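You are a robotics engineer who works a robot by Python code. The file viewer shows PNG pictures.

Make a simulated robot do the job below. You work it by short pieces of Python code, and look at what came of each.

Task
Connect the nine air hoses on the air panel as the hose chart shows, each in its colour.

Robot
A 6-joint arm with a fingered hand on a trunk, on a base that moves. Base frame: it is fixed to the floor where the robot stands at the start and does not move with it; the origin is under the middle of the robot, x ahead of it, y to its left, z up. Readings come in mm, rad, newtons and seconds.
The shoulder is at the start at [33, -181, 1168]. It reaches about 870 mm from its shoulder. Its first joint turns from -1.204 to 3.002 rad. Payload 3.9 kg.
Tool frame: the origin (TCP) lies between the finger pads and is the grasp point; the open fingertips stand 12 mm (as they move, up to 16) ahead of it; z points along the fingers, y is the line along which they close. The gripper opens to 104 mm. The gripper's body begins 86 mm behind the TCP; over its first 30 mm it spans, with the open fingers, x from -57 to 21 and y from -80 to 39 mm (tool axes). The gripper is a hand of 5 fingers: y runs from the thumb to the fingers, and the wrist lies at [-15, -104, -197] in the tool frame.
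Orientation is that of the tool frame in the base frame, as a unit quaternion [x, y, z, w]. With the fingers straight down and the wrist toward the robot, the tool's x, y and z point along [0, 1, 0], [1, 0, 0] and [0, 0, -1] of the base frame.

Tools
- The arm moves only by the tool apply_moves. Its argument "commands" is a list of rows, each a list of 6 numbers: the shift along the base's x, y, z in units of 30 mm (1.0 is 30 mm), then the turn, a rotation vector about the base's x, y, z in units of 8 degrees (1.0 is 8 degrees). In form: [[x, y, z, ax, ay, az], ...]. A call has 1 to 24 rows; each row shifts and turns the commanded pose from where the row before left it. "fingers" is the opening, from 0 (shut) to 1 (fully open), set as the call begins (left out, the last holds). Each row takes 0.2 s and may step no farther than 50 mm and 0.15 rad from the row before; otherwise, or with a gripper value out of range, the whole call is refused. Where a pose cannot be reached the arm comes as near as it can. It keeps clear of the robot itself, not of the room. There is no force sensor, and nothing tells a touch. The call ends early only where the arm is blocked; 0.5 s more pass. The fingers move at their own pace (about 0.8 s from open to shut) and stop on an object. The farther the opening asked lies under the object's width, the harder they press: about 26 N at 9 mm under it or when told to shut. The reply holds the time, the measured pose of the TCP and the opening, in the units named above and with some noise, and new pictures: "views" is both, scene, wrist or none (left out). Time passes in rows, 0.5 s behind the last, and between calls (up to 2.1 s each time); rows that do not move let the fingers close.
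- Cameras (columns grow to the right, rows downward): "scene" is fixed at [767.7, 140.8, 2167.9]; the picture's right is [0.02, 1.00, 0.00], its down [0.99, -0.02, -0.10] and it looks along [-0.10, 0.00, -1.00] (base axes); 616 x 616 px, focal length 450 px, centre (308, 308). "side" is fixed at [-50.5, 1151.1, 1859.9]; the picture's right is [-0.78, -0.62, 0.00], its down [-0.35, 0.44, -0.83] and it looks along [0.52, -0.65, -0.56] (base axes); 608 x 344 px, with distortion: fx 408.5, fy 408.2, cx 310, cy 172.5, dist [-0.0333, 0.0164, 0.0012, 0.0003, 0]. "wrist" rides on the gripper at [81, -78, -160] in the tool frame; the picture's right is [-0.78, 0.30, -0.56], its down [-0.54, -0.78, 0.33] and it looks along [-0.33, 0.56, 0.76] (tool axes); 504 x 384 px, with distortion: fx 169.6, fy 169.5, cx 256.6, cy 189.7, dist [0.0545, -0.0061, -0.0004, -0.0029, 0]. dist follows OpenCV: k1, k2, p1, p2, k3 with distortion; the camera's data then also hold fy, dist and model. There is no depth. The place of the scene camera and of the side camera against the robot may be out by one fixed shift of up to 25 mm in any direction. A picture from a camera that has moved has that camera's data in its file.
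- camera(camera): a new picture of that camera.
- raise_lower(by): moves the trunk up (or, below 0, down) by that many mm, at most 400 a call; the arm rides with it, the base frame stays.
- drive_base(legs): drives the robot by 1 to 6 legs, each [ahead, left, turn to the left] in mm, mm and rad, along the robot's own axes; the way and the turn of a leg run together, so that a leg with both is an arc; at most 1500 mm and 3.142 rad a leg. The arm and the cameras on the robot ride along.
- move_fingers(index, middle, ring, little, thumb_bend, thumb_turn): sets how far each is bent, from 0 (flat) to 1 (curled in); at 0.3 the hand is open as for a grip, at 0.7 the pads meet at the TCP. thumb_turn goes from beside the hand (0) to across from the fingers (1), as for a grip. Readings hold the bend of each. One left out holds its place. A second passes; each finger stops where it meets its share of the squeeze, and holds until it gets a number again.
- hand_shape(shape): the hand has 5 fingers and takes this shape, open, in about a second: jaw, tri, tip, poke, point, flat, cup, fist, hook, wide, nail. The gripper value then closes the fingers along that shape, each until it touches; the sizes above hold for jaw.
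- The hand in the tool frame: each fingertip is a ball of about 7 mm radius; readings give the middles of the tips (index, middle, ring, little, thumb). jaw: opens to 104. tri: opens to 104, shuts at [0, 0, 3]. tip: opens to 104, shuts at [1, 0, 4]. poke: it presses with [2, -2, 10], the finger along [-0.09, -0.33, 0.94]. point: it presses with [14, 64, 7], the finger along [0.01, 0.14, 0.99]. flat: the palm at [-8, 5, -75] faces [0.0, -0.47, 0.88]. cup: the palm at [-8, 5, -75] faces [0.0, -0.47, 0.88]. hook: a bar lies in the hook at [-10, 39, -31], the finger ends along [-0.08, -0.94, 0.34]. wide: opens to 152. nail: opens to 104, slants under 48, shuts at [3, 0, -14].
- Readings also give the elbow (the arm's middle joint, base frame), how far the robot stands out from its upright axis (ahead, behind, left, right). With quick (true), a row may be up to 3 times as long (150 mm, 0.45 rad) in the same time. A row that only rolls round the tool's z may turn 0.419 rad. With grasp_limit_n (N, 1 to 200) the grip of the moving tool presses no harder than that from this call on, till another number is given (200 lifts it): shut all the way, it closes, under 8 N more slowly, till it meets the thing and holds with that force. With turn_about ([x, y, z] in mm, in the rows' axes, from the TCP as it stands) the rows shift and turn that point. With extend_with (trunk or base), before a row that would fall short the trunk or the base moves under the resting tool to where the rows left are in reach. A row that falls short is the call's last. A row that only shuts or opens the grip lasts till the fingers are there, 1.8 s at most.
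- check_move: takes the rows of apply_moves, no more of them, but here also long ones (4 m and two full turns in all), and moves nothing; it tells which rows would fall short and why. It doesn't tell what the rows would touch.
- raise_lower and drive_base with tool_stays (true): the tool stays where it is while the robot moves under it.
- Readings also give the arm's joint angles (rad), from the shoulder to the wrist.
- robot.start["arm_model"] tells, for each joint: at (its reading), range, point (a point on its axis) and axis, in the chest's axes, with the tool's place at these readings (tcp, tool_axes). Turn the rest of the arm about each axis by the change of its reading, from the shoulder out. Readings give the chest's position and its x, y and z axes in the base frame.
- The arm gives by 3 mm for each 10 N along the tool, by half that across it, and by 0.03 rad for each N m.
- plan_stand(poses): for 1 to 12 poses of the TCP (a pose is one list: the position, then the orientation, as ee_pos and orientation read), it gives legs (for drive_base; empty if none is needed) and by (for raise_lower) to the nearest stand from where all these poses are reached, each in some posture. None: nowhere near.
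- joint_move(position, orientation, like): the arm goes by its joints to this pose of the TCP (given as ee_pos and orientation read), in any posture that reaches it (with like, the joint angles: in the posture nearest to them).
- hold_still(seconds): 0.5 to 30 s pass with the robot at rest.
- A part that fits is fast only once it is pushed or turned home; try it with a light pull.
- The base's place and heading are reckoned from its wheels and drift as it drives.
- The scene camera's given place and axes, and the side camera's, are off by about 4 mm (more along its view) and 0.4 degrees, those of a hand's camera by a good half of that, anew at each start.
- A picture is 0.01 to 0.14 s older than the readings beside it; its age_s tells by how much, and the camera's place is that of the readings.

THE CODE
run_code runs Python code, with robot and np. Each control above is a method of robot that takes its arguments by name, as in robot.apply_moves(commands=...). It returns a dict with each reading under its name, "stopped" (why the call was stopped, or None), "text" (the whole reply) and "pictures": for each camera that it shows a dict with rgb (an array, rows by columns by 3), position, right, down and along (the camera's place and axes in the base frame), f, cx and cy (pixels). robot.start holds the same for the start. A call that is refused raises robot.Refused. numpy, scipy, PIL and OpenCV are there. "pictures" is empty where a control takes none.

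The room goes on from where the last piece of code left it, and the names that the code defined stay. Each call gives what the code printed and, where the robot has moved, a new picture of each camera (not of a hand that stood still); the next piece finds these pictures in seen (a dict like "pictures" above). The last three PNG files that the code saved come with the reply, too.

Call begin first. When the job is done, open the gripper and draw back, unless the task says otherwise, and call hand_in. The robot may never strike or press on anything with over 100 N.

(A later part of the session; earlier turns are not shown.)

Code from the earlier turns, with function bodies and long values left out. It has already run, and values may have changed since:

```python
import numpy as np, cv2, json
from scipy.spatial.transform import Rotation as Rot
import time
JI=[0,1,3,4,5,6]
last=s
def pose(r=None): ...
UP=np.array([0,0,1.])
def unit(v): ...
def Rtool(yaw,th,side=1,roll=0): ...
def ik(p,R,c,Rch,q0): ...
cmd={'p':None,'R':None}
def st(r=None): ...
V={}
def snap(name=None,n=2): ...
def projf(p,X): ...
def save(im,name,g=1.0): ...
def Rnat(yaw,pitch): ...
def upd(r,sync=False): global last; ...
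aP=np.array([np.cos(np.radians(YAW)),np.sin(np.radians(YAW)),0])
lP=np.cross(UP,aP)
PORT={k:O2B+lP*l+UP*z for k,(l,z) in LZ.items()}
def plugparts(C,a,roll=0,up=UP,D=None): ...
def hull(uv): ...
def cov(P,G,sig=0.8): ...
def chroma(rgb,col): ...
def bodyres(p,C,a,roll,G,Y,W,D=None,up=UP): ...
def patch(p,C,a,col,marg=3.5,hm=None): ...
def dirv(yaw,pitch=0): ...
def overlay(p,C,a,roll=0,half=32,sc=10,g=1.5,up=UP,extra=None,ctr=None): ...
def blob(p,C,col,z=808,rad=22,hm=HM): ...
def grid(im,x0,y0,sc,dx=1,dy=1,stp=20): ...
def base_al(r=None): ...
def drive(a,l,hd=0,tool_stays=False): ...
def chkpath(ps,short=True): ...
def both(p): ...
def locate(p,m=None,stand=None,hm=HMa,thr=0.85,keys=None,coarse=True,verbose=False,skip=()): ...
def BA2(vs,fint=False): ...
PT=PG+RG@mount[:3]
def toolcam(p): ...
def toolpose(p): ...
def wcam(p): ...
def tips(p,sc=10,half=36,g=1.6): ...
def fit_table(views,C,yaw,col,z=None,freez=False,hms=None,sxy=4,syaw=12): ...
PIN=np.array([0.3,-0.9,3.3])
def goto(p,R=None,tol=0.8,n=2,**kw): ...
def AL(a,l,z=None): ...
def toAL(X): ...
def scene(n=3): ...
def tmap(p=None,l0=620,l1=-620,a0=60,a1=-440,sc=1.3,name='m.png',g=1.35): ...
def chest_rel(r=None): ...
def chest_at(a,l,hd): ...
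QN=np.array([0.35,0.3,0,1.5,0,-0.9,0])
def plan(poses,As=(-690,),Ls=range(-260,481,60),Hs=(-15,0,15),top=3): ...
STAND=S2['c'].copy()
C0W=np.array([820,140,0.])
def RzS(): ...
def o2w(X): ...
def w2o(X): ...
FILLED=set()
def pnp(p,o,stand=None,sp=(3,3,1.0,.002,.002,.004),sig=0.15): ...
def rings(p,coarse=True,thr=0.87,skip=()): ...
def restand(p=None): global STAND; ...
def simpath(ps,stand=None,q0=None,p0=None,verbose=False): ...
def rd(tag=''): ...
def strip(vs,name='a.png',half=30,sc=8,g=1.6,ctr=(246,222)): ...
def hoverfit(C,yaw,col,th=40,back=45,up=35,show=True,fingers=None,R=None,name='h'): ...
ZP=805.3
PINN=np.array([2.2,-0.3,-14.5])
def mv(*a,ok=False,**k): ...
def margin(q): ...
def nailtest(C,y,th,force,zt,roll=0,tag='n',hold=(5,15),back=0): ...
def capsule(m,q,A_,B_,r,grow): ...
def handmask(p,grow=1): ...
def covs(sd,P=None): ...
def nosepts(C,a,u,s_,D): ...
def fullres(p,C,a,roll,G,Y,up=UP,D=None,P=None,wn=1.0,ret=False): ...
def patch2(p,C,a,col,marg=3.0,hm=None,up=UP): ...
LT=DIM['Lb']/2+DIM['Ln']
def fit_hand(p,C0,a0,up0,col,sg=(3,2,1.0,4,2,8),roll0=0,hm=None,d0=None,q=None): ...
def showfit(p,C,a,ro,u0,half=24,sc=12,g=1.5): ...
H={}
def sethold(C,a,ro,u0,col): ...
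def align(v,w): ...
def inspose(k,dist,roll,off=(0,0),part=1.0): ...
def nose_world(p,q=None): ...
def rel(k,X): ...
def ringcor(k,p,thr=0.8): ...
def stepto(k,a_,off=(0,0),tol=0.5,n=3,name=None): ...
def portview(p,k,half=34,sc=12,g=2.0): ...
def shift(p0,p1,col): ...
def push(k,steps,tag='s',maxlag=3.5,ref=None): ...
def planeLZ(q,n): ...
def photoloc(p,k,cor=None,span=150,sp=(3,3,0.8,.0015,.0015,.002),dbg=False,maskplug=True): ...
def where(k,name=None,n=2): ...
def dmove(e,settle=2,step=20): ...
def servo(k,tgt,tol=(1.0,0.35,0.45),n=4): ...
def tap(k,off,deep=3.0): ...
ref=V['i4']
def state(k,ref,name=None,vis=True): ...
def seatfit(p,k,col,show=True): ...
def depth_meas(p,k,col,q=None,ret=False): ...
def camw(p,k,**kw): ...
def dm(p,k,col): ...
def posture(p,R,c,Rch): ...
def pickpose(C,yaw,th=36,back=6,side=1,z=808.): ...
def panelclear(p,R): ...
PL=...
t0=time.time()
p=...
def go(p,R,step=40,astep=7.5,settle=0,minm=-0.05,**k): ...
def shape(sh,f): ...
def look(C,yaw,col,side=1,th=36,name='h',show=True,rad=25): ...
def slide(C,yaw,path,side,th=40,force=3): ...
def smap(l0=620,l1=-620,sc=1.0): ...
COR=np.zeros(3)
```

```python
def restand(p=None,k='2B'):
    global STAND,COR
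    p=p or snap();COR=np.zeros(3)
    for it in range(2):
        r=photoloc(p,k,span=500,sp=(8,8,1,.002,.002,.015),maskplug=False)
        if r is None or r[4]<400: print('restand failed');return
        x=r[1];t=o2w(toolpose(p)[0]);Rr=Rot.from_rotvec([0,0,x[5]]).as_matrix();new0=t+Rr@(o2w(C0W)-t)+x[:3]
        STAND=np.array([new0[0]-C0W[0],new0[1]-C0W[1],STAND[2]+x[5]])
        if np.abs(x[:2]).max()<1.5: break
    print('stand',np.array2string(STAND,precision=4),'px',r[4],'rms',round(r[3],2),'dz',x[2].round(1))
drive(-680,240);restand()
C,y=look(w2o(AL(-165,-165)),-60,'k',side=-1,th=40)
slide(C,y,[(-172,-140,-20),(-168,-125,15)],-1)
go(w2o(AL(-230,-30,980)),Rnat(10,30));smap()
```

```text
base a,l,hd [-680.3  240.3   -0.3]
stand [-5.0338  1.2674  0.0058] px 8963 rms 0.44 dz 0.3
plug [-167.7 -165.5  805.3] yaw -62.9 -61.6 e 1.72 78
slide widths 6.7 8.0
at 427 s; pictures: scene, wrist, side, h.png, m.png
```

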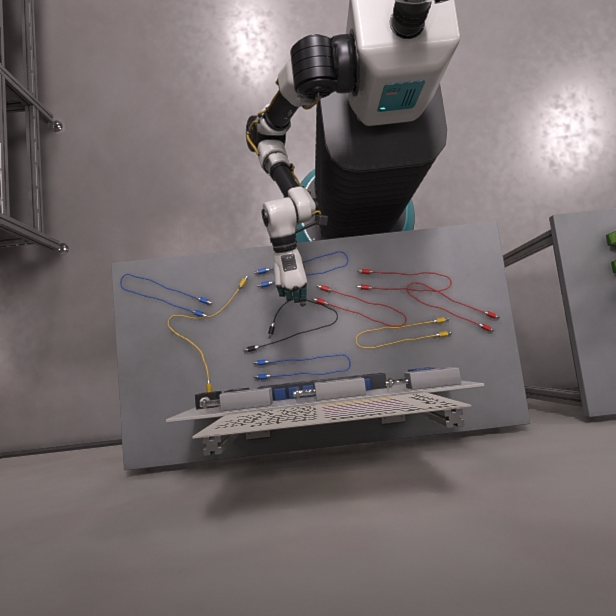

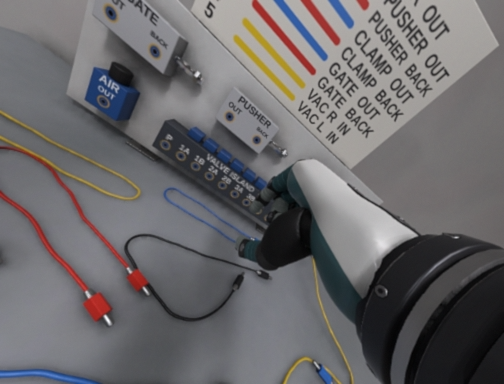

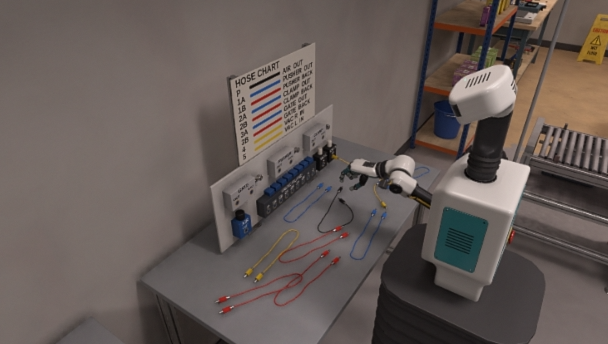

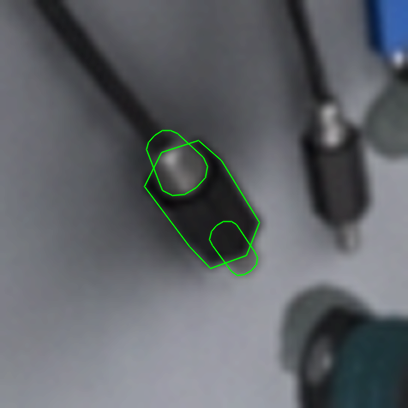

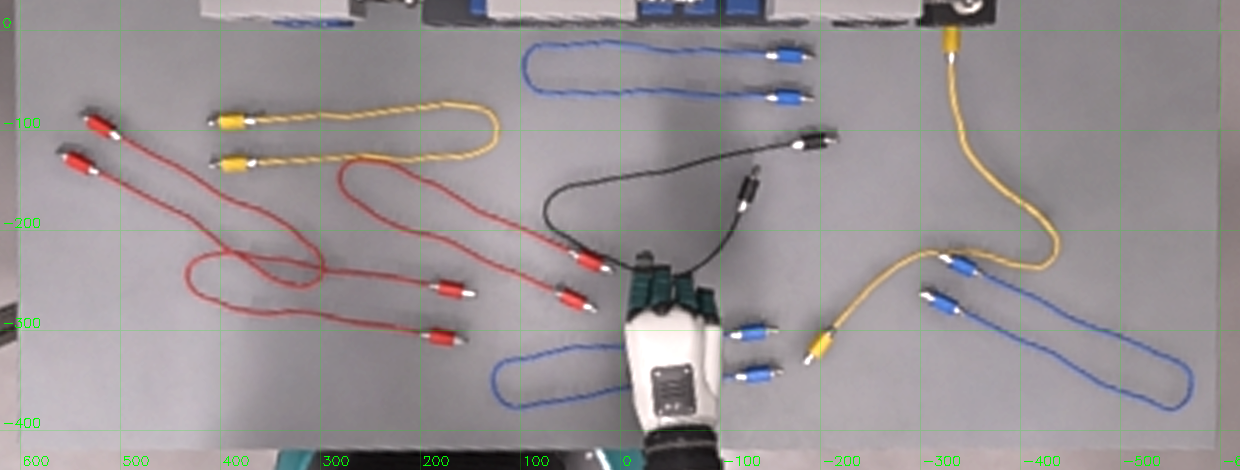

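```python
WEAK=(3,3,3,6,8,15)
def noseup(x): return x[2]+LT*np.sin(np.radians(x[4]))
def setnose(N,a,up,pitch):
    """slide the nose along its ray to the height up over the table pose; set the axis' pitch"""
    u0,a0,C0=H['u'],H['a0'],H['C0'];d=N-PT;N2=PT+d*((C0+u0*up-PT)@u0)/(d@u0)
    n=unit(np.cross(d,a));s0=np.cross(u0,a0);pt=np.radians(pitch)
    yw=np.arcsin(np.clip(-(np.sin(pt)*(u0@n)+np.cos(pt)*(a0@n))/(np.cos(pt)*(s0@n)),-1,1))
    a2=unit(a0*np.cos(pt)*np.cos(yw)+s0*np.cos(pt)*np.sin(yw)+u0*np.sin(pt))
    H.update(N=N2,a=a2,C=N2-a2*LT,up=up,pitch=pitch);print('  hold: nose',N2,'up',round(up,1),'pitch',round(pitch,1),'yaw',round(np.degrees(yw),1),'lever',round((N2-PINN)@a2,1))
def grab(C,yaw,col,th=36,back=6,side=1,force=15,lift=22):
    P,R=pickpose(C,yaw,th,back,side);go(P+UP*26,R);goto(P+UP*8,R,n=2);tz=None
    for z in (2,0,-1.5):
        mv(P+UP*z,settle=1,quiet=True);t,Rm=toolpose(snap(n=1));tz=(t+Rm@PINN)[2]
    g0=snap('g0');mv(fingers=0,settle=6,quiet=True,grasp_limit_n=5);w1=last['width'];snap('g1')
    mv(cmd['p']+UP*lift,step=8,settle=1,quiet=True);w2=last['width'];mv(fingers=0,settle=4,quiet=True,grasp_limit_n=force);g2=snap('g2',3)
    print('touch z',round(tz,1),'widths',w1,w2,last['width'])
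    t,Rm=toolpose(g0);H.clear();H.update(col=col,th=th,C0=Rm.T@(C-t),a0=Rm.T@dirv(yaw),u=Rm.T@UP,side=side)
    if last['width']<4: strip(['g0','g1','g2'],ctr=(250,220),sc=6);raise RuntimeError('empty')
    if side<0: strip(['g0','g1','g2'],ctr=(250,220),sc=6);return
    f0=fit_hand(g0,H['C0'],H['a0'],H['u'],col,sg=WEAK);f2=fit_hand(g2,H['C0'],H['a0'],H['u'],col,sg=WEAK)
    print('  open',f0[3],round(f0[4]),'held',f2[3],round(f2[4]),'nose up',round(noseup(f0[3]),1),round(noseup(f2[3]),1))
    H['f0'],H['f2']=f0,f2
    setnose(f2[0]+f2[1]*LT,f2[1],noseup(f2[3])-noseup(f0[3])-0.5,f2[3][4]-f0[3][4])
    save(np.hstack([showfit(g0,*f0[:3],H['u'],sc=9),showfit(g2,*f2[:3],H['u'],sc=9)]),'a.png')
C=w2o(AL(-160,-128));go(C+[-60,0,130],Rtool(20,36,1));shape('nail',0.25)
C,y=look(C,-12,'k');grab(C,y,'k')
```

```text
plug [-159.8 -129.4  805.3] yaw -13.7 -14.7 e 1.46 47
touch z 809.1 widths 9.6 9.8 8.3
  open [  4.5   -3.4    6.45 -10.99  -3.97 -52.76] 70 held [ -2.79   2.5   15.   -11.44 -20.94 -27.  ] 291 nose up 4.6 5.7
  hold: nose [24.22  4.5   5.47] up 0.6 pitch -17.0 yaw -9.2 lever 29.6
at 446 s; pictures: scene, wrist, side, h.png, a.png
```

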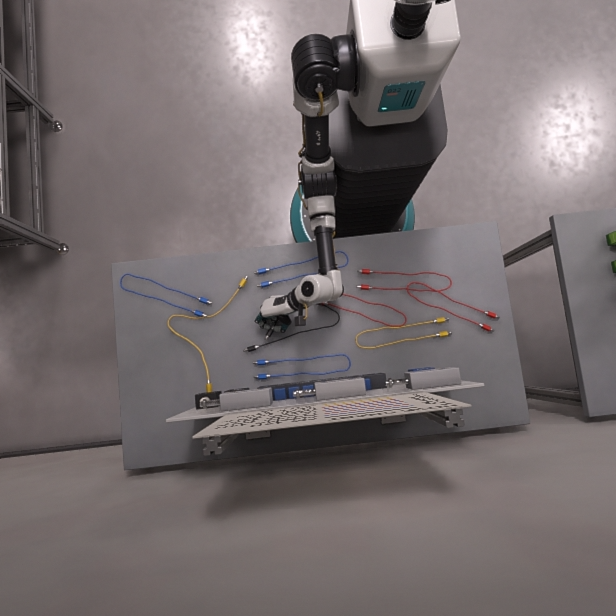

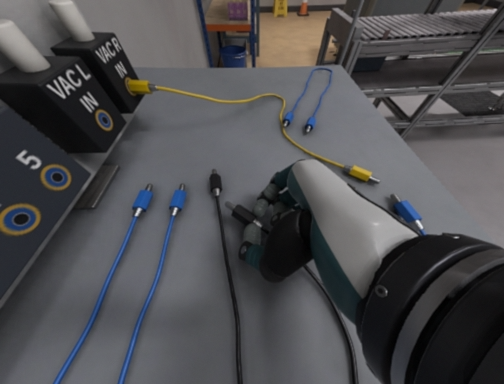

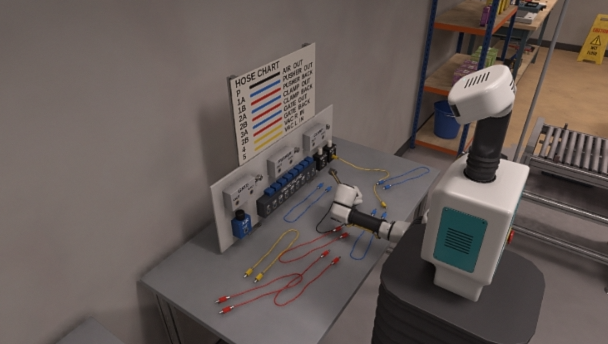

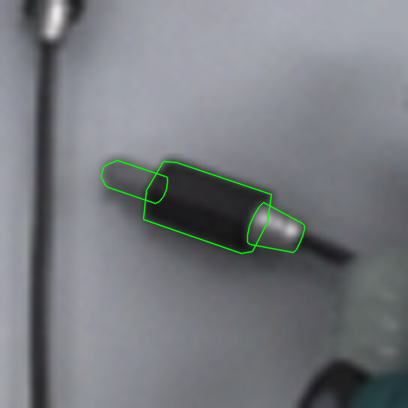

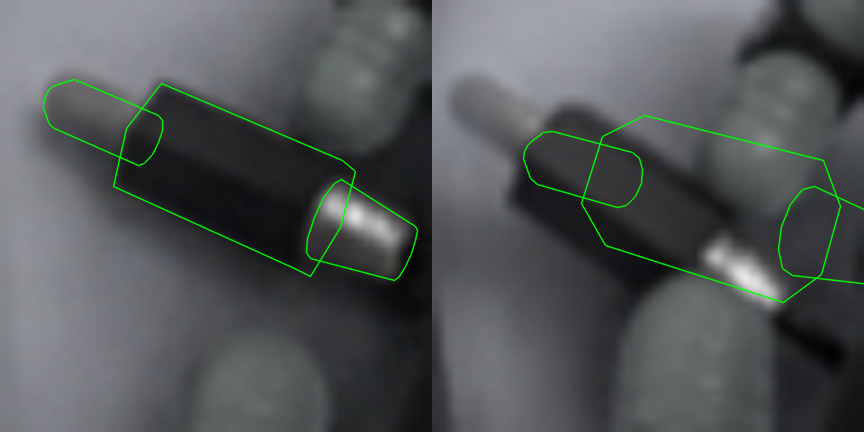

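```python
def coarse(q,C0,a0,u0,col,hm,rng_=(7,4,14)):
    s0=np.cross(u0,a0);G,Y=patch2(q,C0,a0,col,8,hm,u0);best=None
    for ax in np.arange(-rng_[0],rng_[0]+.1,2.33):
        for la in np.arange(-rng_[1],rng_[1]+.1,2):
            for yw in np.arange(-rng_[2],rng_[2]+.1,7):
                y=np.radians(yw);a=a0*np.cos(y)+s0*np.sin(y);C=C0+a0*ax+s0*la;F,Bk,nose,fer=plugparts(C,a,0,u0)
                al=cov(hull(projf(q,np.vstack([F,Bk]))),G,1.0);y_=Y[:,1] if col!='k' else -Y[:,0];g=(G-G.mean(0))/20
                A_=np.c_[al,np.ones(len(G)),g];co=np.linalg.lstsq(A_,y_,rcond=None)[0];c=np.sum((A_@co-y_)**2) if co[0]>0 else 1e18
                if best is None or c<best[0]: best=(c,np.array([ax,la,0,yw,0,0.]))
    return best[1]
def fitc(p,col,sg,C0=None,a0=None,u0=None):
    C0=H['C0'] if C0 is None else C0;a0=H['a0'] if a0 is None else a0;u0=H['u'] if u0 is None else u0
    hm=handmask(p,0.7);d0=coarse(toolcam(p),C0,a0,u0,col,hm);sg=np.array(sg,float);sg[[0,1,3]]=np.maximum(sg[[0,1,3]],[4,3,8])
    return fit_hand(p,C0,a0,u0,col,sg=sg,hm=hm,d0=d0)
def grab(C,yaw,col,th=32,back=4,side=1,force=14,lift=22):
    for tr in range(3):
        P,R=pickpose(C,yaw,th,back,side)
        if tr==0: go(P+UP*26,R)
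        goto(P+UP*8,R,n=2)
        for z in (1.5,-1.5):
            mv(P+UP*z,settle=1,quiet=True)
        g0=snap('g0');t,Rm=toolpose(g0);tz=(t+Rm@PINN)[2];H.clear();H.update(col=col,th=th,C0=Rm.T@(C-t),a0=Rm.T@dirv(yaw),u=Rm.T@UP,side=side)
        if side<0: break
        f=fitc(g0,col,(4,3,0.05,8,0.3,4));Cn=t+Rm@f[0];an=Rm@f[1];bk=(f[0]-PINN)@f[1];lat=(f[0]-PINN)@np.cross(H['u'],f[1]);dy=np.degrees(np.arcsin(-f[1][1]))
        print('touch z',round(tz,1),'back',round(bk,1),'lateral',round(lat,1),'yaw',round(dy,1))
        C=Cn;yaw=yaw+f[3][3];H.update(C0=f[0],a0=unit(f[1]-H['u']*(f[1]@H['u'])))
        if abs(bk-back)<2.0 and abs(lat)<3 and abs(dy)<5: break
        if tr<2: mv(cmd['p']+UP*8,quiet=True)
    mv(fingers=0,settle=6,quiet=True,grasp_limit_n=5);w1=last['width'];snap('g1')
    mv(cmd['p']+UP*lift,step=8,settle=1,quiet=True);w2=last['width'];mv(fingers=0,settle=4,quiet=True,grasp_limit_n=force);g2=snap('g2',3)
    print('widths',w1,w2,last['width'])
    if last['width']<4: strip(['g0','g1','g2'],ctr=(250,220),sc=6);raise RuntimeError('empty')
    if side<0: strip(['g0','g1','g2'],ctr=(250,220),sc=6);return
    f0=fit_hand(g0,H['C0'],H['a0'],H['u'],col,sg=WEAK,d0=np.zeros(6));f2=fitc(g2,col,WEAK)
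    print('  open',f0[3],round(f0[4]),'held',f2[3],round(f2[4]),'nose up',round(noseup(f0[3]),1),round(noseup(f2[3]),1))
    H['f0'],H['f2']=f0,f2
    setnose(f2[0]+f2[1]*LT,f2[1],noseup(f2[3])-noseup(f0[3]),f2[3][4]-f0[3][4])
    save(np.hstack([showfit(g0,*f0[:3],H['u'],sc=9,g=2 if col=='k' else 1.5),showfit(g2,*f2[:3],H['u'],sc=9,g=2 if col=='k' else 1.5)]),'a.png')
def putdown(dz=21,f=0.25):
    mv(cmd['p']-UP*(dz-2),step=8,settle=1,quiet=True);mv(fingers=f,settle=3,quiet=True);mv(cmd['p']+UP*35,quiet=True);upd(robot.move_fingers(middle=1,ring=1,little=1))
putdown()
C,y=look(C,y-10,'k',th=32,show=False);grab(C,y,'k')
```

```text
plug [-150.6 -133.1  805.3] yaw -27.6 -29.6 e 1.99 62
touch z 807.4 back 3.4 lateral 0.3 yaw 0.7
widths 12.2 9.8 9.0
  open [-0.69  1.22  2.83 -1.9  -5.13  2.64] 65 held [ 0.34 -0.21  0.02  1.27  0.14 -8.83] 83 nose up 0.5 0.1
  hold: nose [26.09 -1.12  3.56] up -0.4 pitch 5.3 yaw 3.6 lever 29.5
at 460 s; pictures: scene, wrist, side, a.png
```

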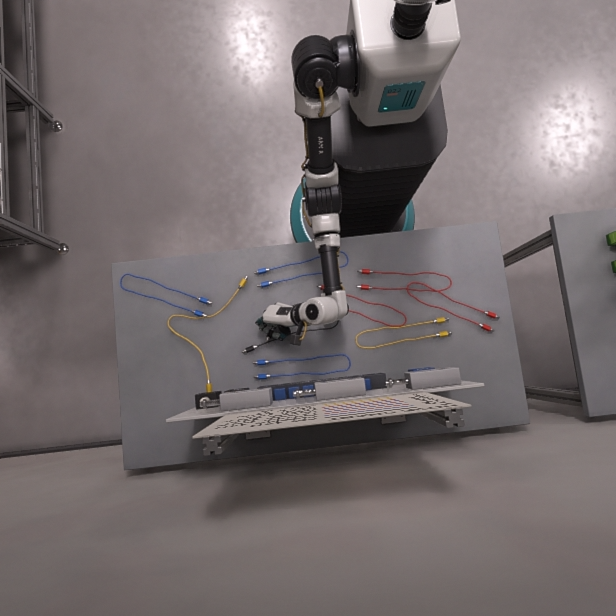

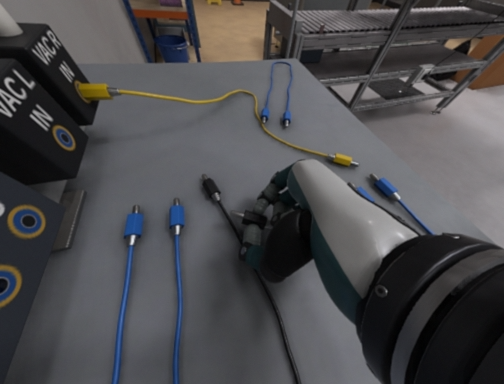

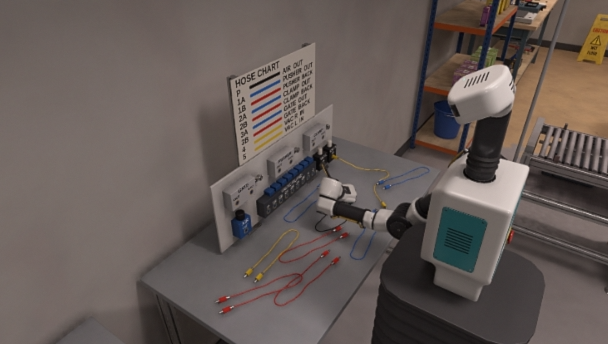

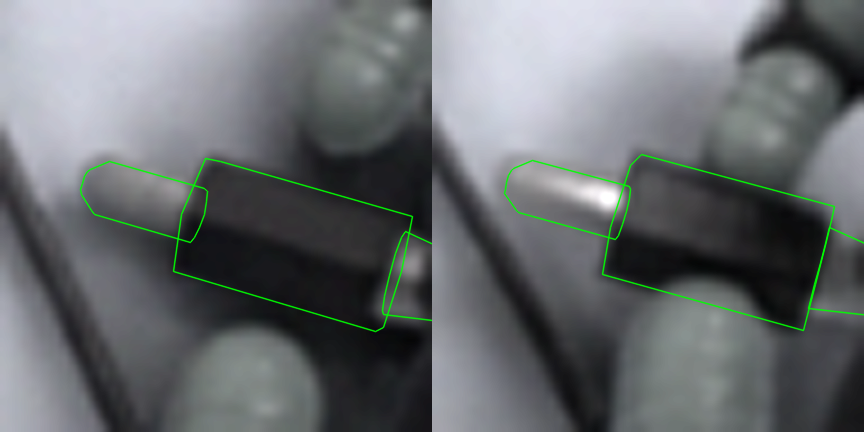

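```python
def refit(p,show=True):
    f=fitc(p,H['col'],WEAK);N=f[0]+f[1]*LT;d=N-PT;Ny=PT+d*(-1.2-PT[1])/d[1];upy=(Ny-H['C0'])@H['u']
    print('  refit',f[3],round(f[4]),'px',projf(toolcam(p),N[None])[0],'up(fit)',round(noseup(f[3]),1),'up(plane)',round(upy,1))
    if show: save(showfit(p,*f[:3],H['u'],sc=9,g=2),'a.png')
    return f,upy
go(cmd['p']+UP*60,cmd['R'],step=25);go(w2o(AL(-170,-40,1010)),Rtool(5,32,1),step=25);rd()
drive(-678,430);restand();rd()
print(simpath([inspose('P',110,22,off=(0,60)),inspose('P',60,22),inspose('P',-15,22)],verbose=True)[0])
go(*inspose('P',110,22,off=(0,60)),step=25);go(*inspose('P',60,22),step=25,settle=2)
p=snap('j0',3);f,upy=refit(p);smap()
```

```text
Traceback (most recent call last):
  File "code81", line 7, in <module>
    go(cmd['p']+UP*60,cmd['R'],step=25);go(w2o(AL(-170,-40,1010)),Rtool(5,32,1),step=25);rd()
                                        ~~^^^^^^^^^^^^^^^^^^^^^^^^^^^^^^^^^^^^^^^^^^^^^^
  File "code77", line 6, in go
    if 'every row' not in t or ms[0]<-0.6: raise RuntimeError('path margin %s q %s %s'%(ms,q[JI],t[:110]))
                                           ^^^^^^^^^^^^^^^^^^^^^^^^^^^^^^^^^^^^^^^^^^^^^^^^^^^^^^^^^^^^^^^
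RuntimeError: path margin [-0.12] q [ 0.41 -0.2   1.85 -0.84 -1.62  1.47] would fall short: row 1 (row 1: the arm would meet the robot's body; short by 10.0 mm and 0.035 rad; another p
at 461 s; pictures: scene, wrist, side
```

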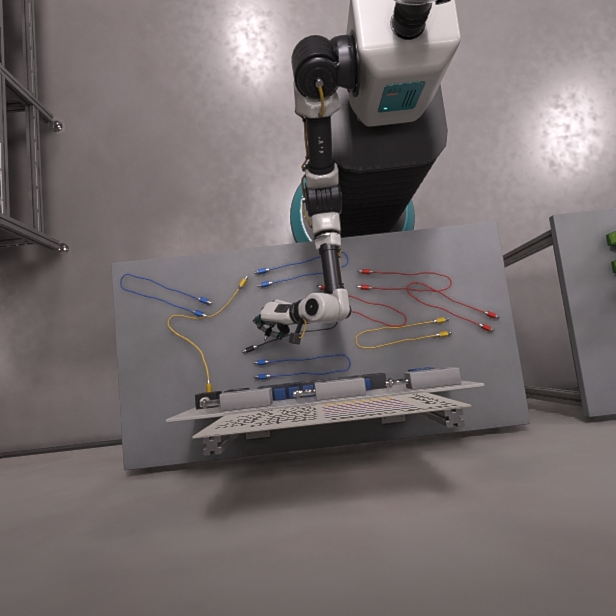

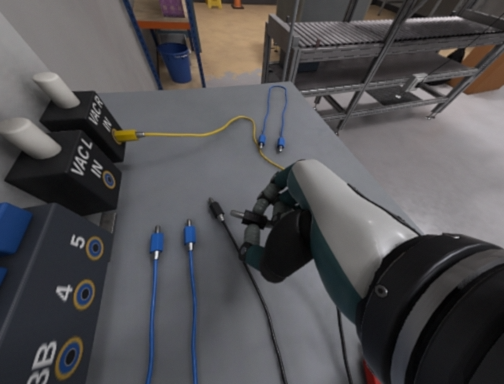

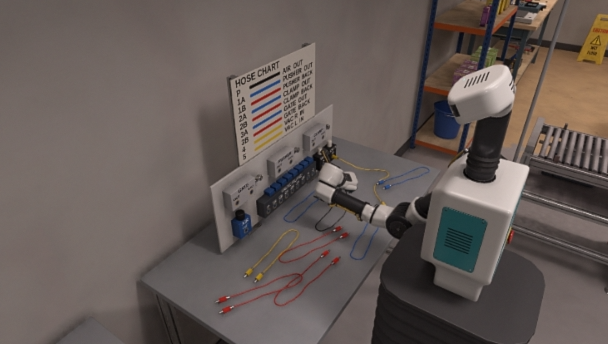

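```python
def carry(z=1010,dl=-320,da=510,yaw=5,roll=12):
    a,l,h=base_al();return go(AL(a+da,l+dl,z),Rtool(yaw,32,1,roll),step=25,astep=6)
carry();rd()
drive(-678,430);restand();rd()
print(simpath([inspose('P',110,22,off=(0,60)),inspose('P',60,22),inspose('P',-15,22)],verbose=True)[0])
go(*inspose('P',110,22,off=(0,60)),step=25);go(*inspose('P',60,22),step=25,settle=2)
p=snap('j0',3);f,upy=refit(p);smap()
```

```text
t 462.8 w 8.9 pos [665.2, 80.0, 1010.0] [2.4, 11.2, -13.8] [2.2, -15.2, -15.0]
base a,l,hd [-680.2  432.     0.6]
stand [-4.622   0.6943  0.0058] px 11141 rms 0.76 dz 1.2
 t 464.9 w 9.2 pos [651.9, 273.3, 1009.1] [2.4, 11.2, -13.8] [1.7, -13.7, -14.9]
[ 0.46 -0.01  1.64 -0.34 -1.74  1.77]
[ 0.54 -0.    1.3  -0.33 -1.49  1.85]
[ 0.82 -0.    0.81 -0.34 -1.29  1.92]
[0.71, 1.34, 1.31]
  refit [  1.32  -1.69  -3.35   3.19  12.85 -14.71] 73 px [230.95 211.12] up(fit) 2.4 up(plane) 3.5
at 469 s; pictures: scene, wrist, side, a.png, m.png
```

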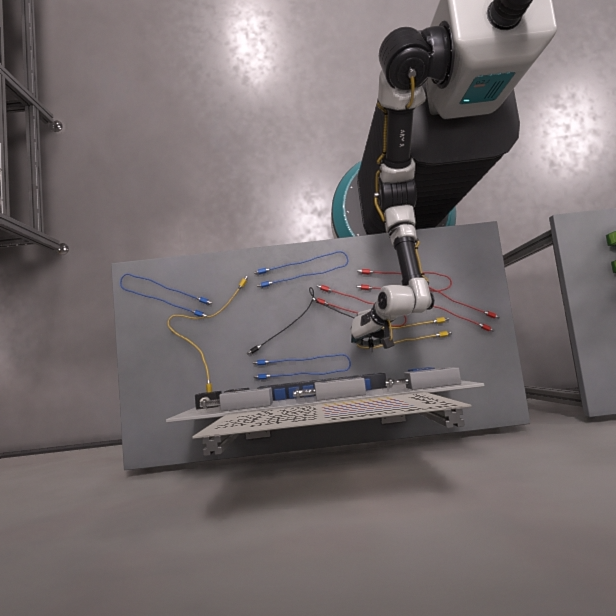

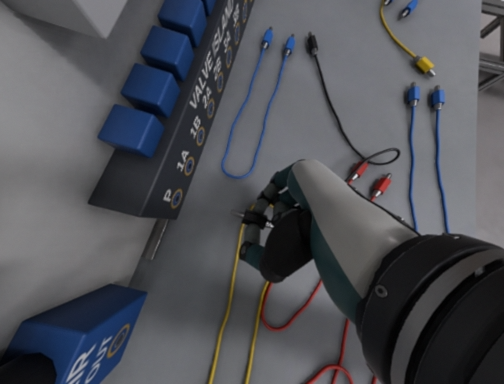

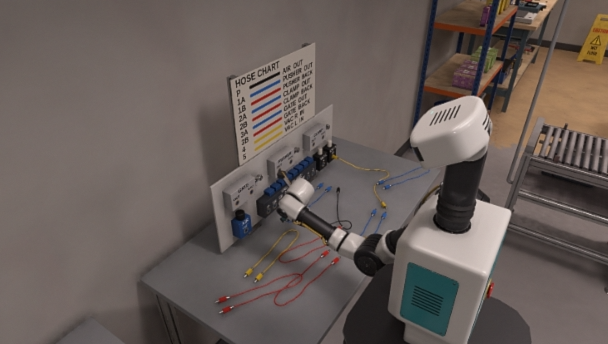

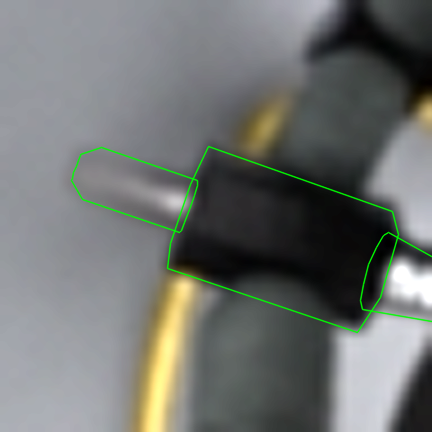

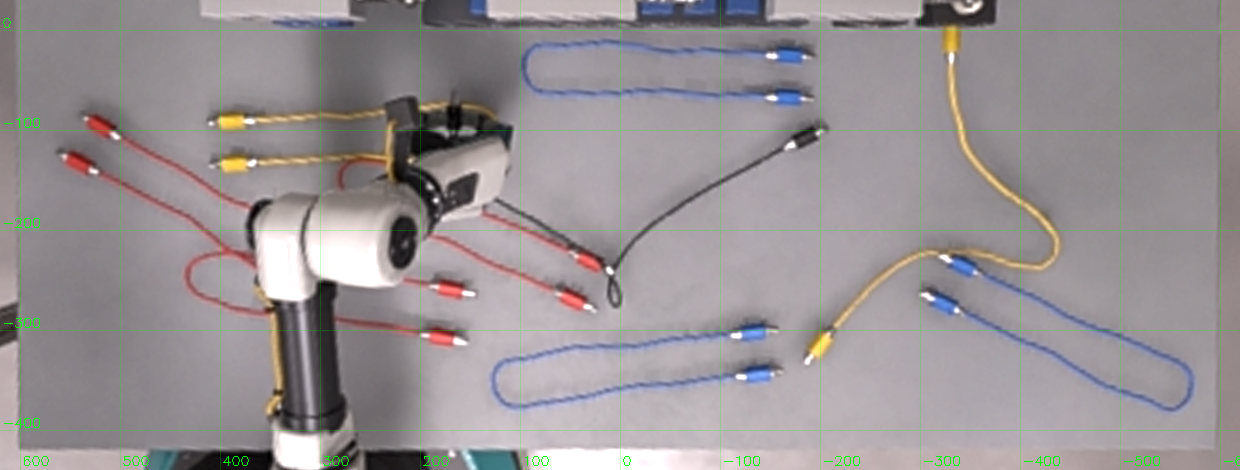

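```python
def sethold2(f,upy,bias=1.0,yc=None):
    ft=np.array([r_['fingertips'] for r_ in (V['g2']['rd'],last)]);yc=((ft[:,0,1].mean()-7)+(ft[:,4,1].mean()+8.3))/2*0.5-0.3 if yc is None else yc
    d=f[0]-PT;Cy_=PT+d*(yc-PT[1])/d[1];cup=0.6*((Cy_-H['C0'])@H['u'])+0.4*(f[3][2]+bias);cup=np.clip(cup,-1.5,3.5)
    up=0.5*upy+0.5*(noseup(f[3])+bias);pitch=np.degrees(np.arcsin((up-cup)/LT));print('  centre up',round(cup,1))
    setnose(f[0]+f[1]*LT,f[1],up,pitch)
def inspose(k,dist,roll,off=(0,0),thmin=28):
    aO=RzS().T@aP;lO=RzS().T@lP;R=Rtool(np.degrees(np.arctan2(aO[1],aO[0])),H['th'],1,roll)
    m=np.radians(max(0,H['pitch']-(H['th']-thmin)));u=unit(H['u']-H['a']*(H['u']@H['a']));av=H['a']*np.cos(m)-u*np.sin(m);H['mis']=np.degrees(m)
    R=align(R@av,aO)@R
    return w2o(PORT[k]-COR)-aO*dist+lO*off[0]+UP*off[1]-R@H['N'],R
def where(k,name=None,n=2):
    global COR
    p=snap(name,n);r=photoloc(p,k)
    if r is None or r[4]<250: return rel(k,nose_world(p)[0]),p
    N=nose_world(p,r[0])[0]
    if r[4]>900: COR=COR+0.4*(N-nose_world(p)[0])
    return rel(k,N),p
def raydir():
    t,R=pose();d=RzS()@R@unit(PT-H['N']);v=np.array([d@lP,d[2]]);return v/np.linalg.norm(v)
def tap(k,off,deep=3.0):
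    r0,p0=servo(k,(-3.5,*off),tol=(1.2,0.4,0.5),n=3);d=deep-r0[0]
    dmove((d,0,0),step=3,settle=1);r1,p1=where(k);sh,sc=shift(p0,p1,H['col']);depth=r1[0]-1.05*(sh@[0.94,0.34])
    print('tap',np.round(off,1),'from',r0,'to',r1,'shift',sh,sc,'depth',round(depth,1));return depth,d,p0,p1,r0,r1
def enter(k,roll,offs=(0,-1.7,1.7,-3.4,3.4),lat=-0.3,thmin=28,approach=True):
    if approach:
        go(*inspose(k,30,roll,thmin=thmin),step=20,settle=2);where(k);r,p=where(k);dmove(np.array([-10,lat,0])-r)
    rv=raydir();H['k']=k;H['roll']=roll
    for o in offs:
        off=np.array([lat,0])+rv*o;depth,d,p0,p1,r0,r1=tap(k,off)
        if depth>1.2: H.update(ref=p0,ca=r0[0]+d,hit=r1[1:].copy(),o=o);V['tp']=p1;return True
        dmove((-d,0,0),step=5,settle=1)
    return False
sethold2(f,upy)
ok=enter('P',22);print(ok,H['mis']);strip(['tp'],ctr=(242,215),g=2.4,sc=8)
```

```text
centre up -0.4
  hold: nose [28.09 -1.19  0.24] up 3.4 pitch 8.6 yaw 1.2 lever 29.6
tap [-0.3  0. ] from [-3.15 -0.02 -0.14] to [ 1.17 -0.14 -0.82] shift [ 1.2 -0.4] 0.97 depth 0.1
tap [-0.4 -1.7] from [-3.37 -0.33 -1.42] to [ 1.48 -0.73 -2.23] shift [0.8 0.4] 0.98 depth 0.6
tap [-0.2  1.7] from [-3.93 -0.5   2.6 ] to [1.76 0.   1.31] shift [ 1.4 -0.2] 0.97 depth 0.5
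tap [-0.5 -3.4] from [-3.36 -0.8  -3.38] to [ 2.78 -0.83 -3.35] shift [ 0.2 -0.4] 0.97 depth 2.7
True 4.615544594706922
at 485 s; pictures: scene, wrist, side, a.png
```

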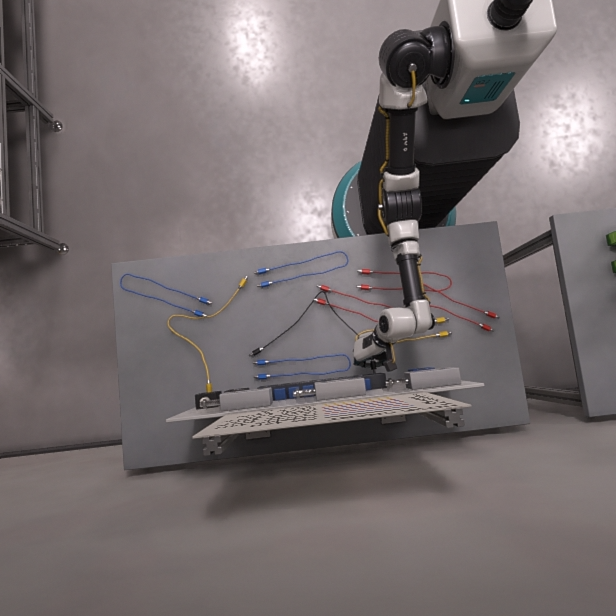

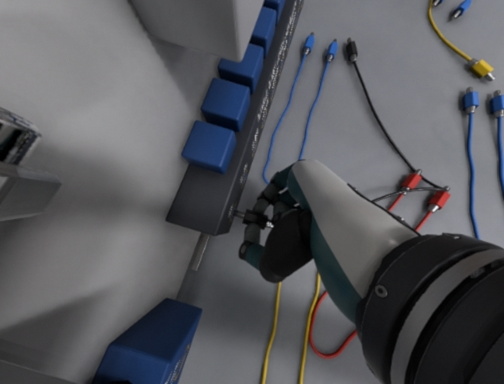

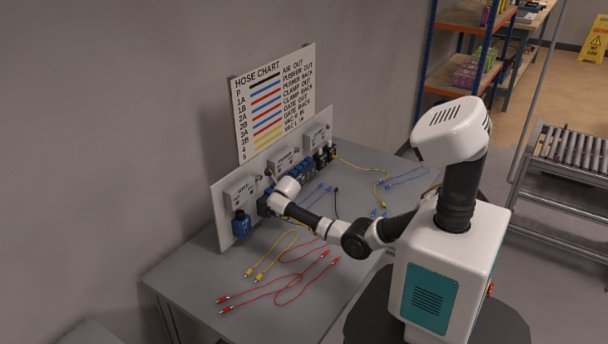

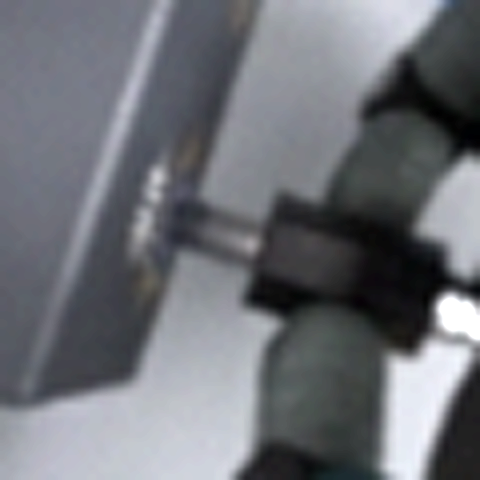

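```python
def uvec():
    t,R=pose();u=RzS()@R@H['u'];v=np.array([u@lP,u[2]]);return v/np.linalg.norm(v)
def sense(k,name=None):
    r,p=where(k,name);sh,sc=shift(H['ref'],p,H['col']);depth=r[0]-1.05*(sh@[0.94,0.34]);cam=toAL(o2w(wcam(p)['position'])+COR)[0]
    print('  cmd',round(H['ca'],1),'at',r.round(1),'shift',sh,sc,'depth',round(depth,1),'w',last['width'],'cam',round(cam));return r,depth,p,sh
def lean(deg):
    """turn the hand about the pinch axis (more tilt), keeping the pinch point"""
    t,R=cmd['p'],cmd['R'];ax=R[:,1];R2=Rot.from_rotvec(ax*np.radians(deg)).as_matrix()@R
    P=H['C']-H['a']*((H['C']-PINN)@H['a']);mv(t+R@P-R2@P,R2,astep=2.5,settle=1,quiet=True)
    Q_=R2.T@R
    for key in ('N','C'): H[key]=P+Q_@(H[key]-P)
    H['a']=Q_@H['a']
def seat1(k,goal=7.0,lat=-0.3,extra=0.0):
    tgt=np.array([lat,0])+uvec()*LT*np.sin(np.radians(H['mis']))+raydir()*extra;H['tgt']=tgt;r,depth,p,sh=sense(k);best=depth;stall=0;wig=[1.6,-3.2,4.8,-6.4];vs=[]
    for i in range(12):
        e=tgt-r[1:];n=np.linalg.norm(e);e=e*min(1,2.0/max(n,1e-6))*0.9;lag=H['ca']-depth
        da=float(np.clip(5.0-lag,-1,2.2)) if n>1.2 else float(np.clip(7-lag,-1,2.5))
        dmove((da,*e),settle=1);H['ca']+=da;r,depth,p,sh=sense(k,'s%d'%(i%6))
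        if depth>=goal: return True
        if np.linalg.norm(sh)>4.5 or last['width']<4: return False
        if n<1.2 and depth<best+0.4:
            stall+=1
            if stall>=2 and wig: tgt=tgt+raydir()*wig.pop(0);H['tgt']=tgt;stall=0;print('  wiggle to',tgt)
        else: stall=0
        best=max(best,depth)
    return False
ok=seat1('P');print(ok);snap('tp');strip(['tp'],ctr=(242,215),g=2.4,sc=8)
```

```text
cmd 3.0 at [ 2.8 -0.8 -3.4] shift [ 0.2 -0.4] 0.97 depth 2.8 w 8.4 cam -23
  cmd 5.2 at [ 4.3 -1.9 -1.9] shift [ 0.6 -0.4] 0.96 depth 3.9 w 8.9 cam -21
  cmd 7.4 at [ 5.8 -2.  -0.3] shift [ 1.  -0.6] 0.95 depth 5.0 w 8.0 cam -20
  cmd 9.6 at [ 7.9 -2.4  0.8] shift [ 1.  -0.4] 0.94 depth 7.0 w 7.3 cam -18
True
at 487 s; pictures: scene, wrist, side, a.png
```

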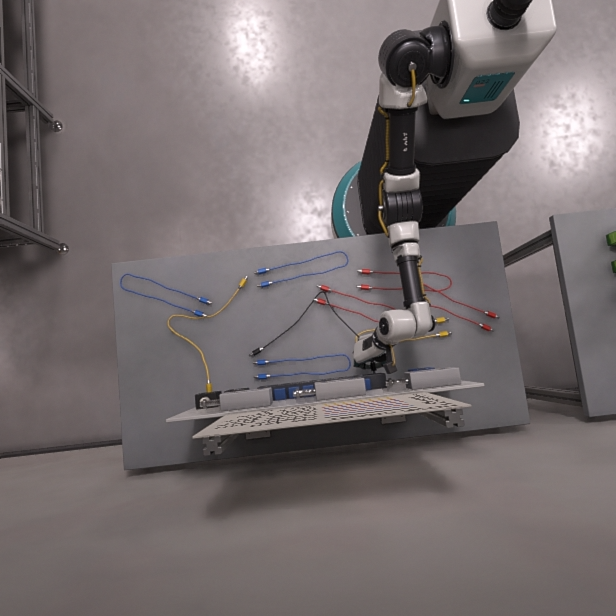

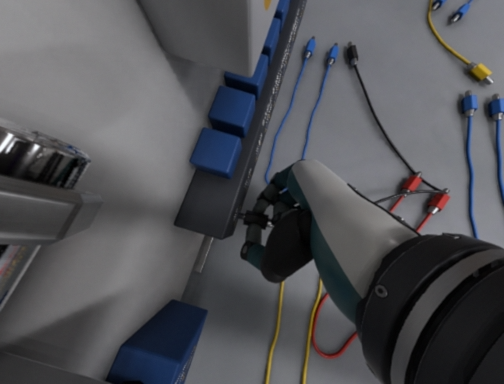

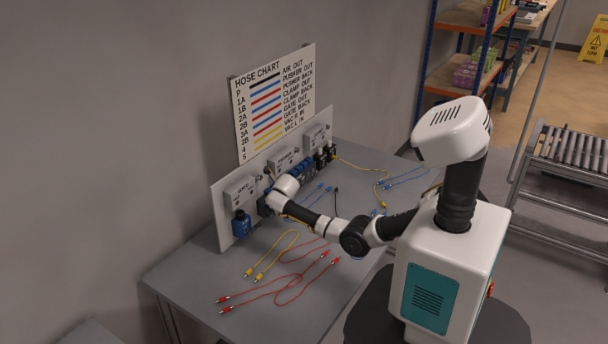

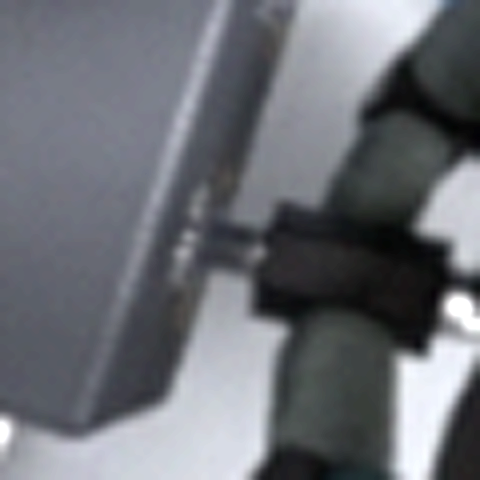

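```python
import inspect
print({k:(np.round(v,2) if isinstance(v,(np.ndarray,float)) and np.size(v)<10 else type(v)) for k,v in H.items()})
```

```text
{'col': <class 'str'>, 'th': <class 'int'>, 'C0': array([  3.99,  -0.65, -10.89]), 'a0': array([ 0.85, -0.01,  0.53]), 'u': array([ 0.53, -0.  , -0.85]), 'side': <class 'int'>, 'f0': <class 'tuple'>, 'f2': <class 'tuple'>, 'N': array([28.09, -1.19,  0.24]), 'a': array([ 0.92, -0.03,  0.4 ]), 'C': array([  4.33,  -0.31, -10.15]), 'up': np.float64(3.44), 'pitch': np.float64(8.62), 'mis': np.float64(4.62), 'k': <class 'str'>, 'roll': <class 'int'>, 'ref': <class 'dict'>, 'ca': np.float64(9.6), 'hit': array([-0.83, -3.35]), 'o': np.float64(-3.4), 'tgt': array([-1.08,  1.94])}
at 487 s; pictures: none, as the robot has not moved
```

```python
r,depth,p,sh=sense('P','s0')
save(cv2.resize(p['rgb'],None,fx=2,fy=2,interpolation=cv2.INTER_CUBIC),'w.png')
s=robot.camera(camera='side')['pictures']['side']['rgb'];save(cv2.resize(s,None,fx=2,fy=2,interpolation=cv2.INTER_CUBIC),'s.png')
s=robot.camera(camera='scene')['pictures']['scene']['rgb'];save(cv2.resize(s,None,fx=1.6,fy=1.6,interpolation=cv2.INTER_CUBIC),'c.png')
st();rd()
```

```text
  cmd 9.6 at [ 7.9 -2.4  0.8] shift [ 1.  -0.4] 0.94 depth 7.0 w 7.3 cam -18
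t 487.1 pos [800.8, 330.5, 862.4] w 7.3 q [0.752, -0.003, 0.0, 0.929, -0.335, -1.295, 1.894] base [109.2, 545.3, 0.102] trunk [-372.0, 85.0]
 t 487.1 w 7.3 pos [800.8, 330.5, 862.4] [2.6, 9.6, -14.6] [1.0, -12.9, -14.5]
at 487 s; pictures: w.png, s.png, c.png
```

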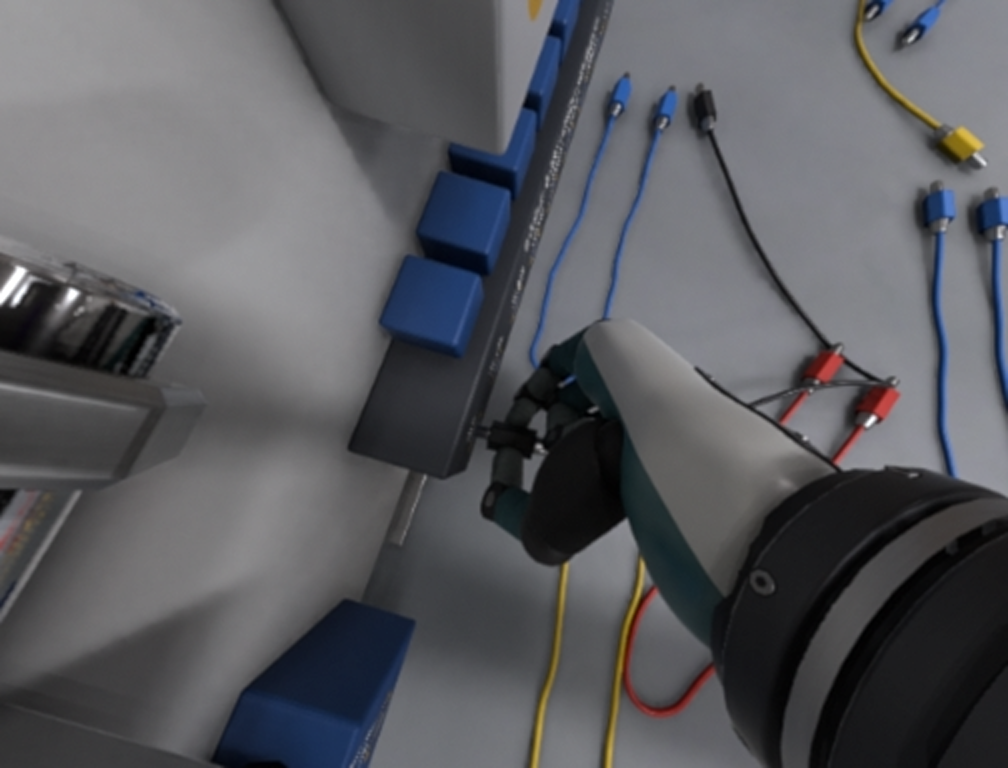

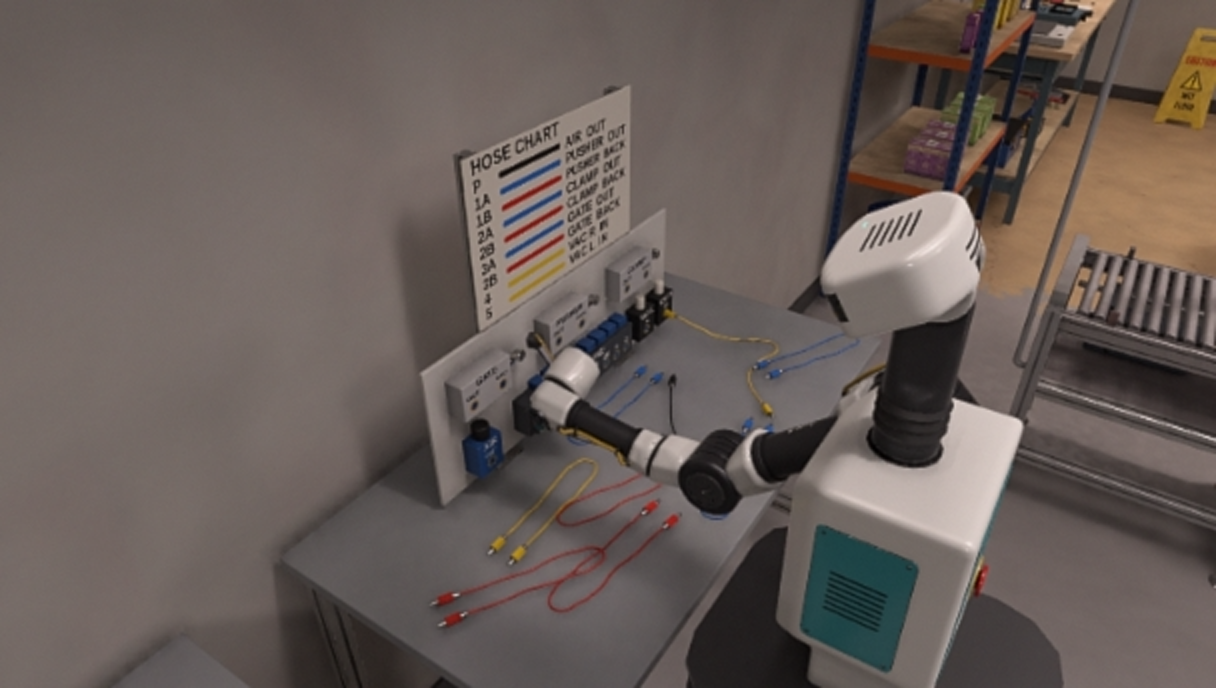

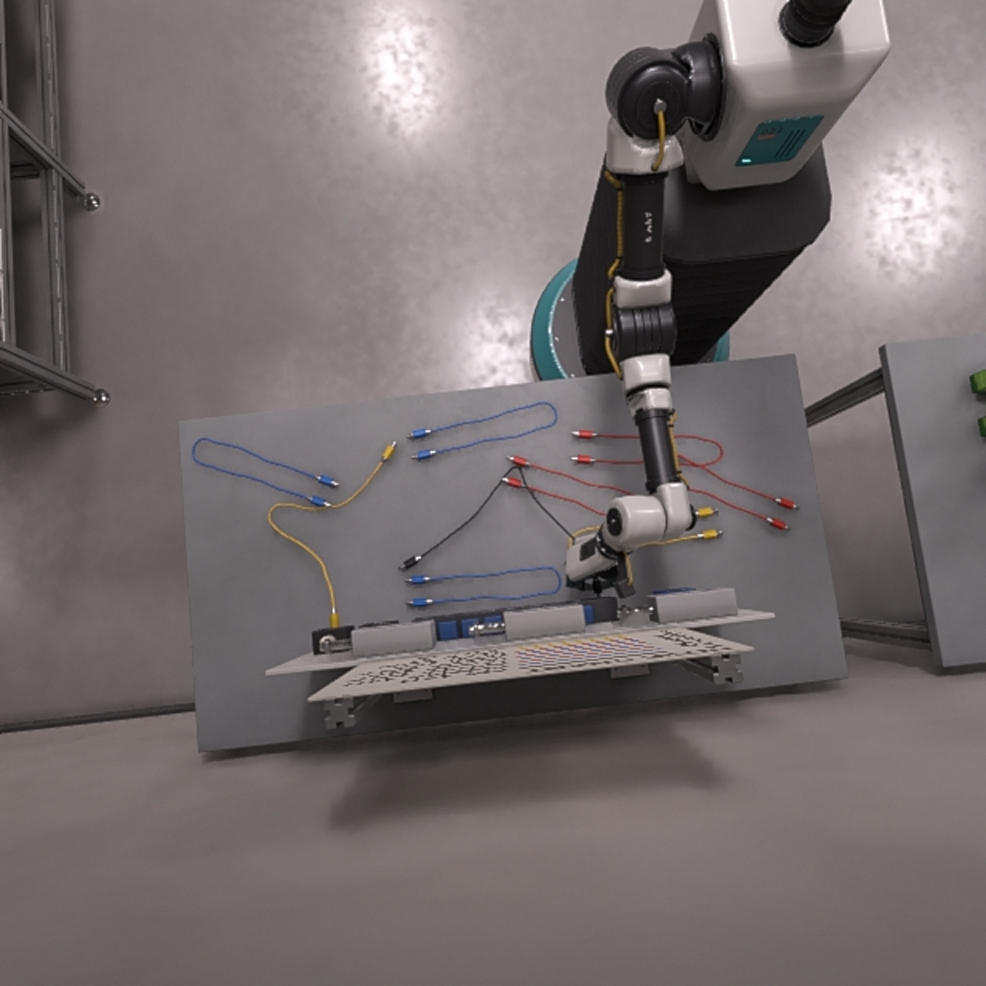

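```python
print('cam',toAL(o2w(wcam(p)['position'])+COR).round(), 'dm',dm(p,'P','k'))
lean(4.0)
r,depth,p,sh=sense('P','s1');print('dm',dm(p,'P','k'),'cam',toAL(o2w(wcam(p)['position'])+COR).round());rd()
strip(['s0','s1'],ctr=(255,220),sc=8)
```

```text
cam [ -18.  159. 1055.] dm 6.7
  cmd 9.6 at [ 8.3 -0.8  0.7] shift [ 0.8 -0.4] 0.92 depth 7.6 w 7.0 cam -28
dm 7.33 cam [ -28.  161. 1054.]
 t 487.8 w 7.0 pos [801.7, 331.8, 864.4] [3.2, 10.4, -12.8] [1.6, -12.6, -15.5]
at 488 s; pictures: scene, wrist, side, a.png
```

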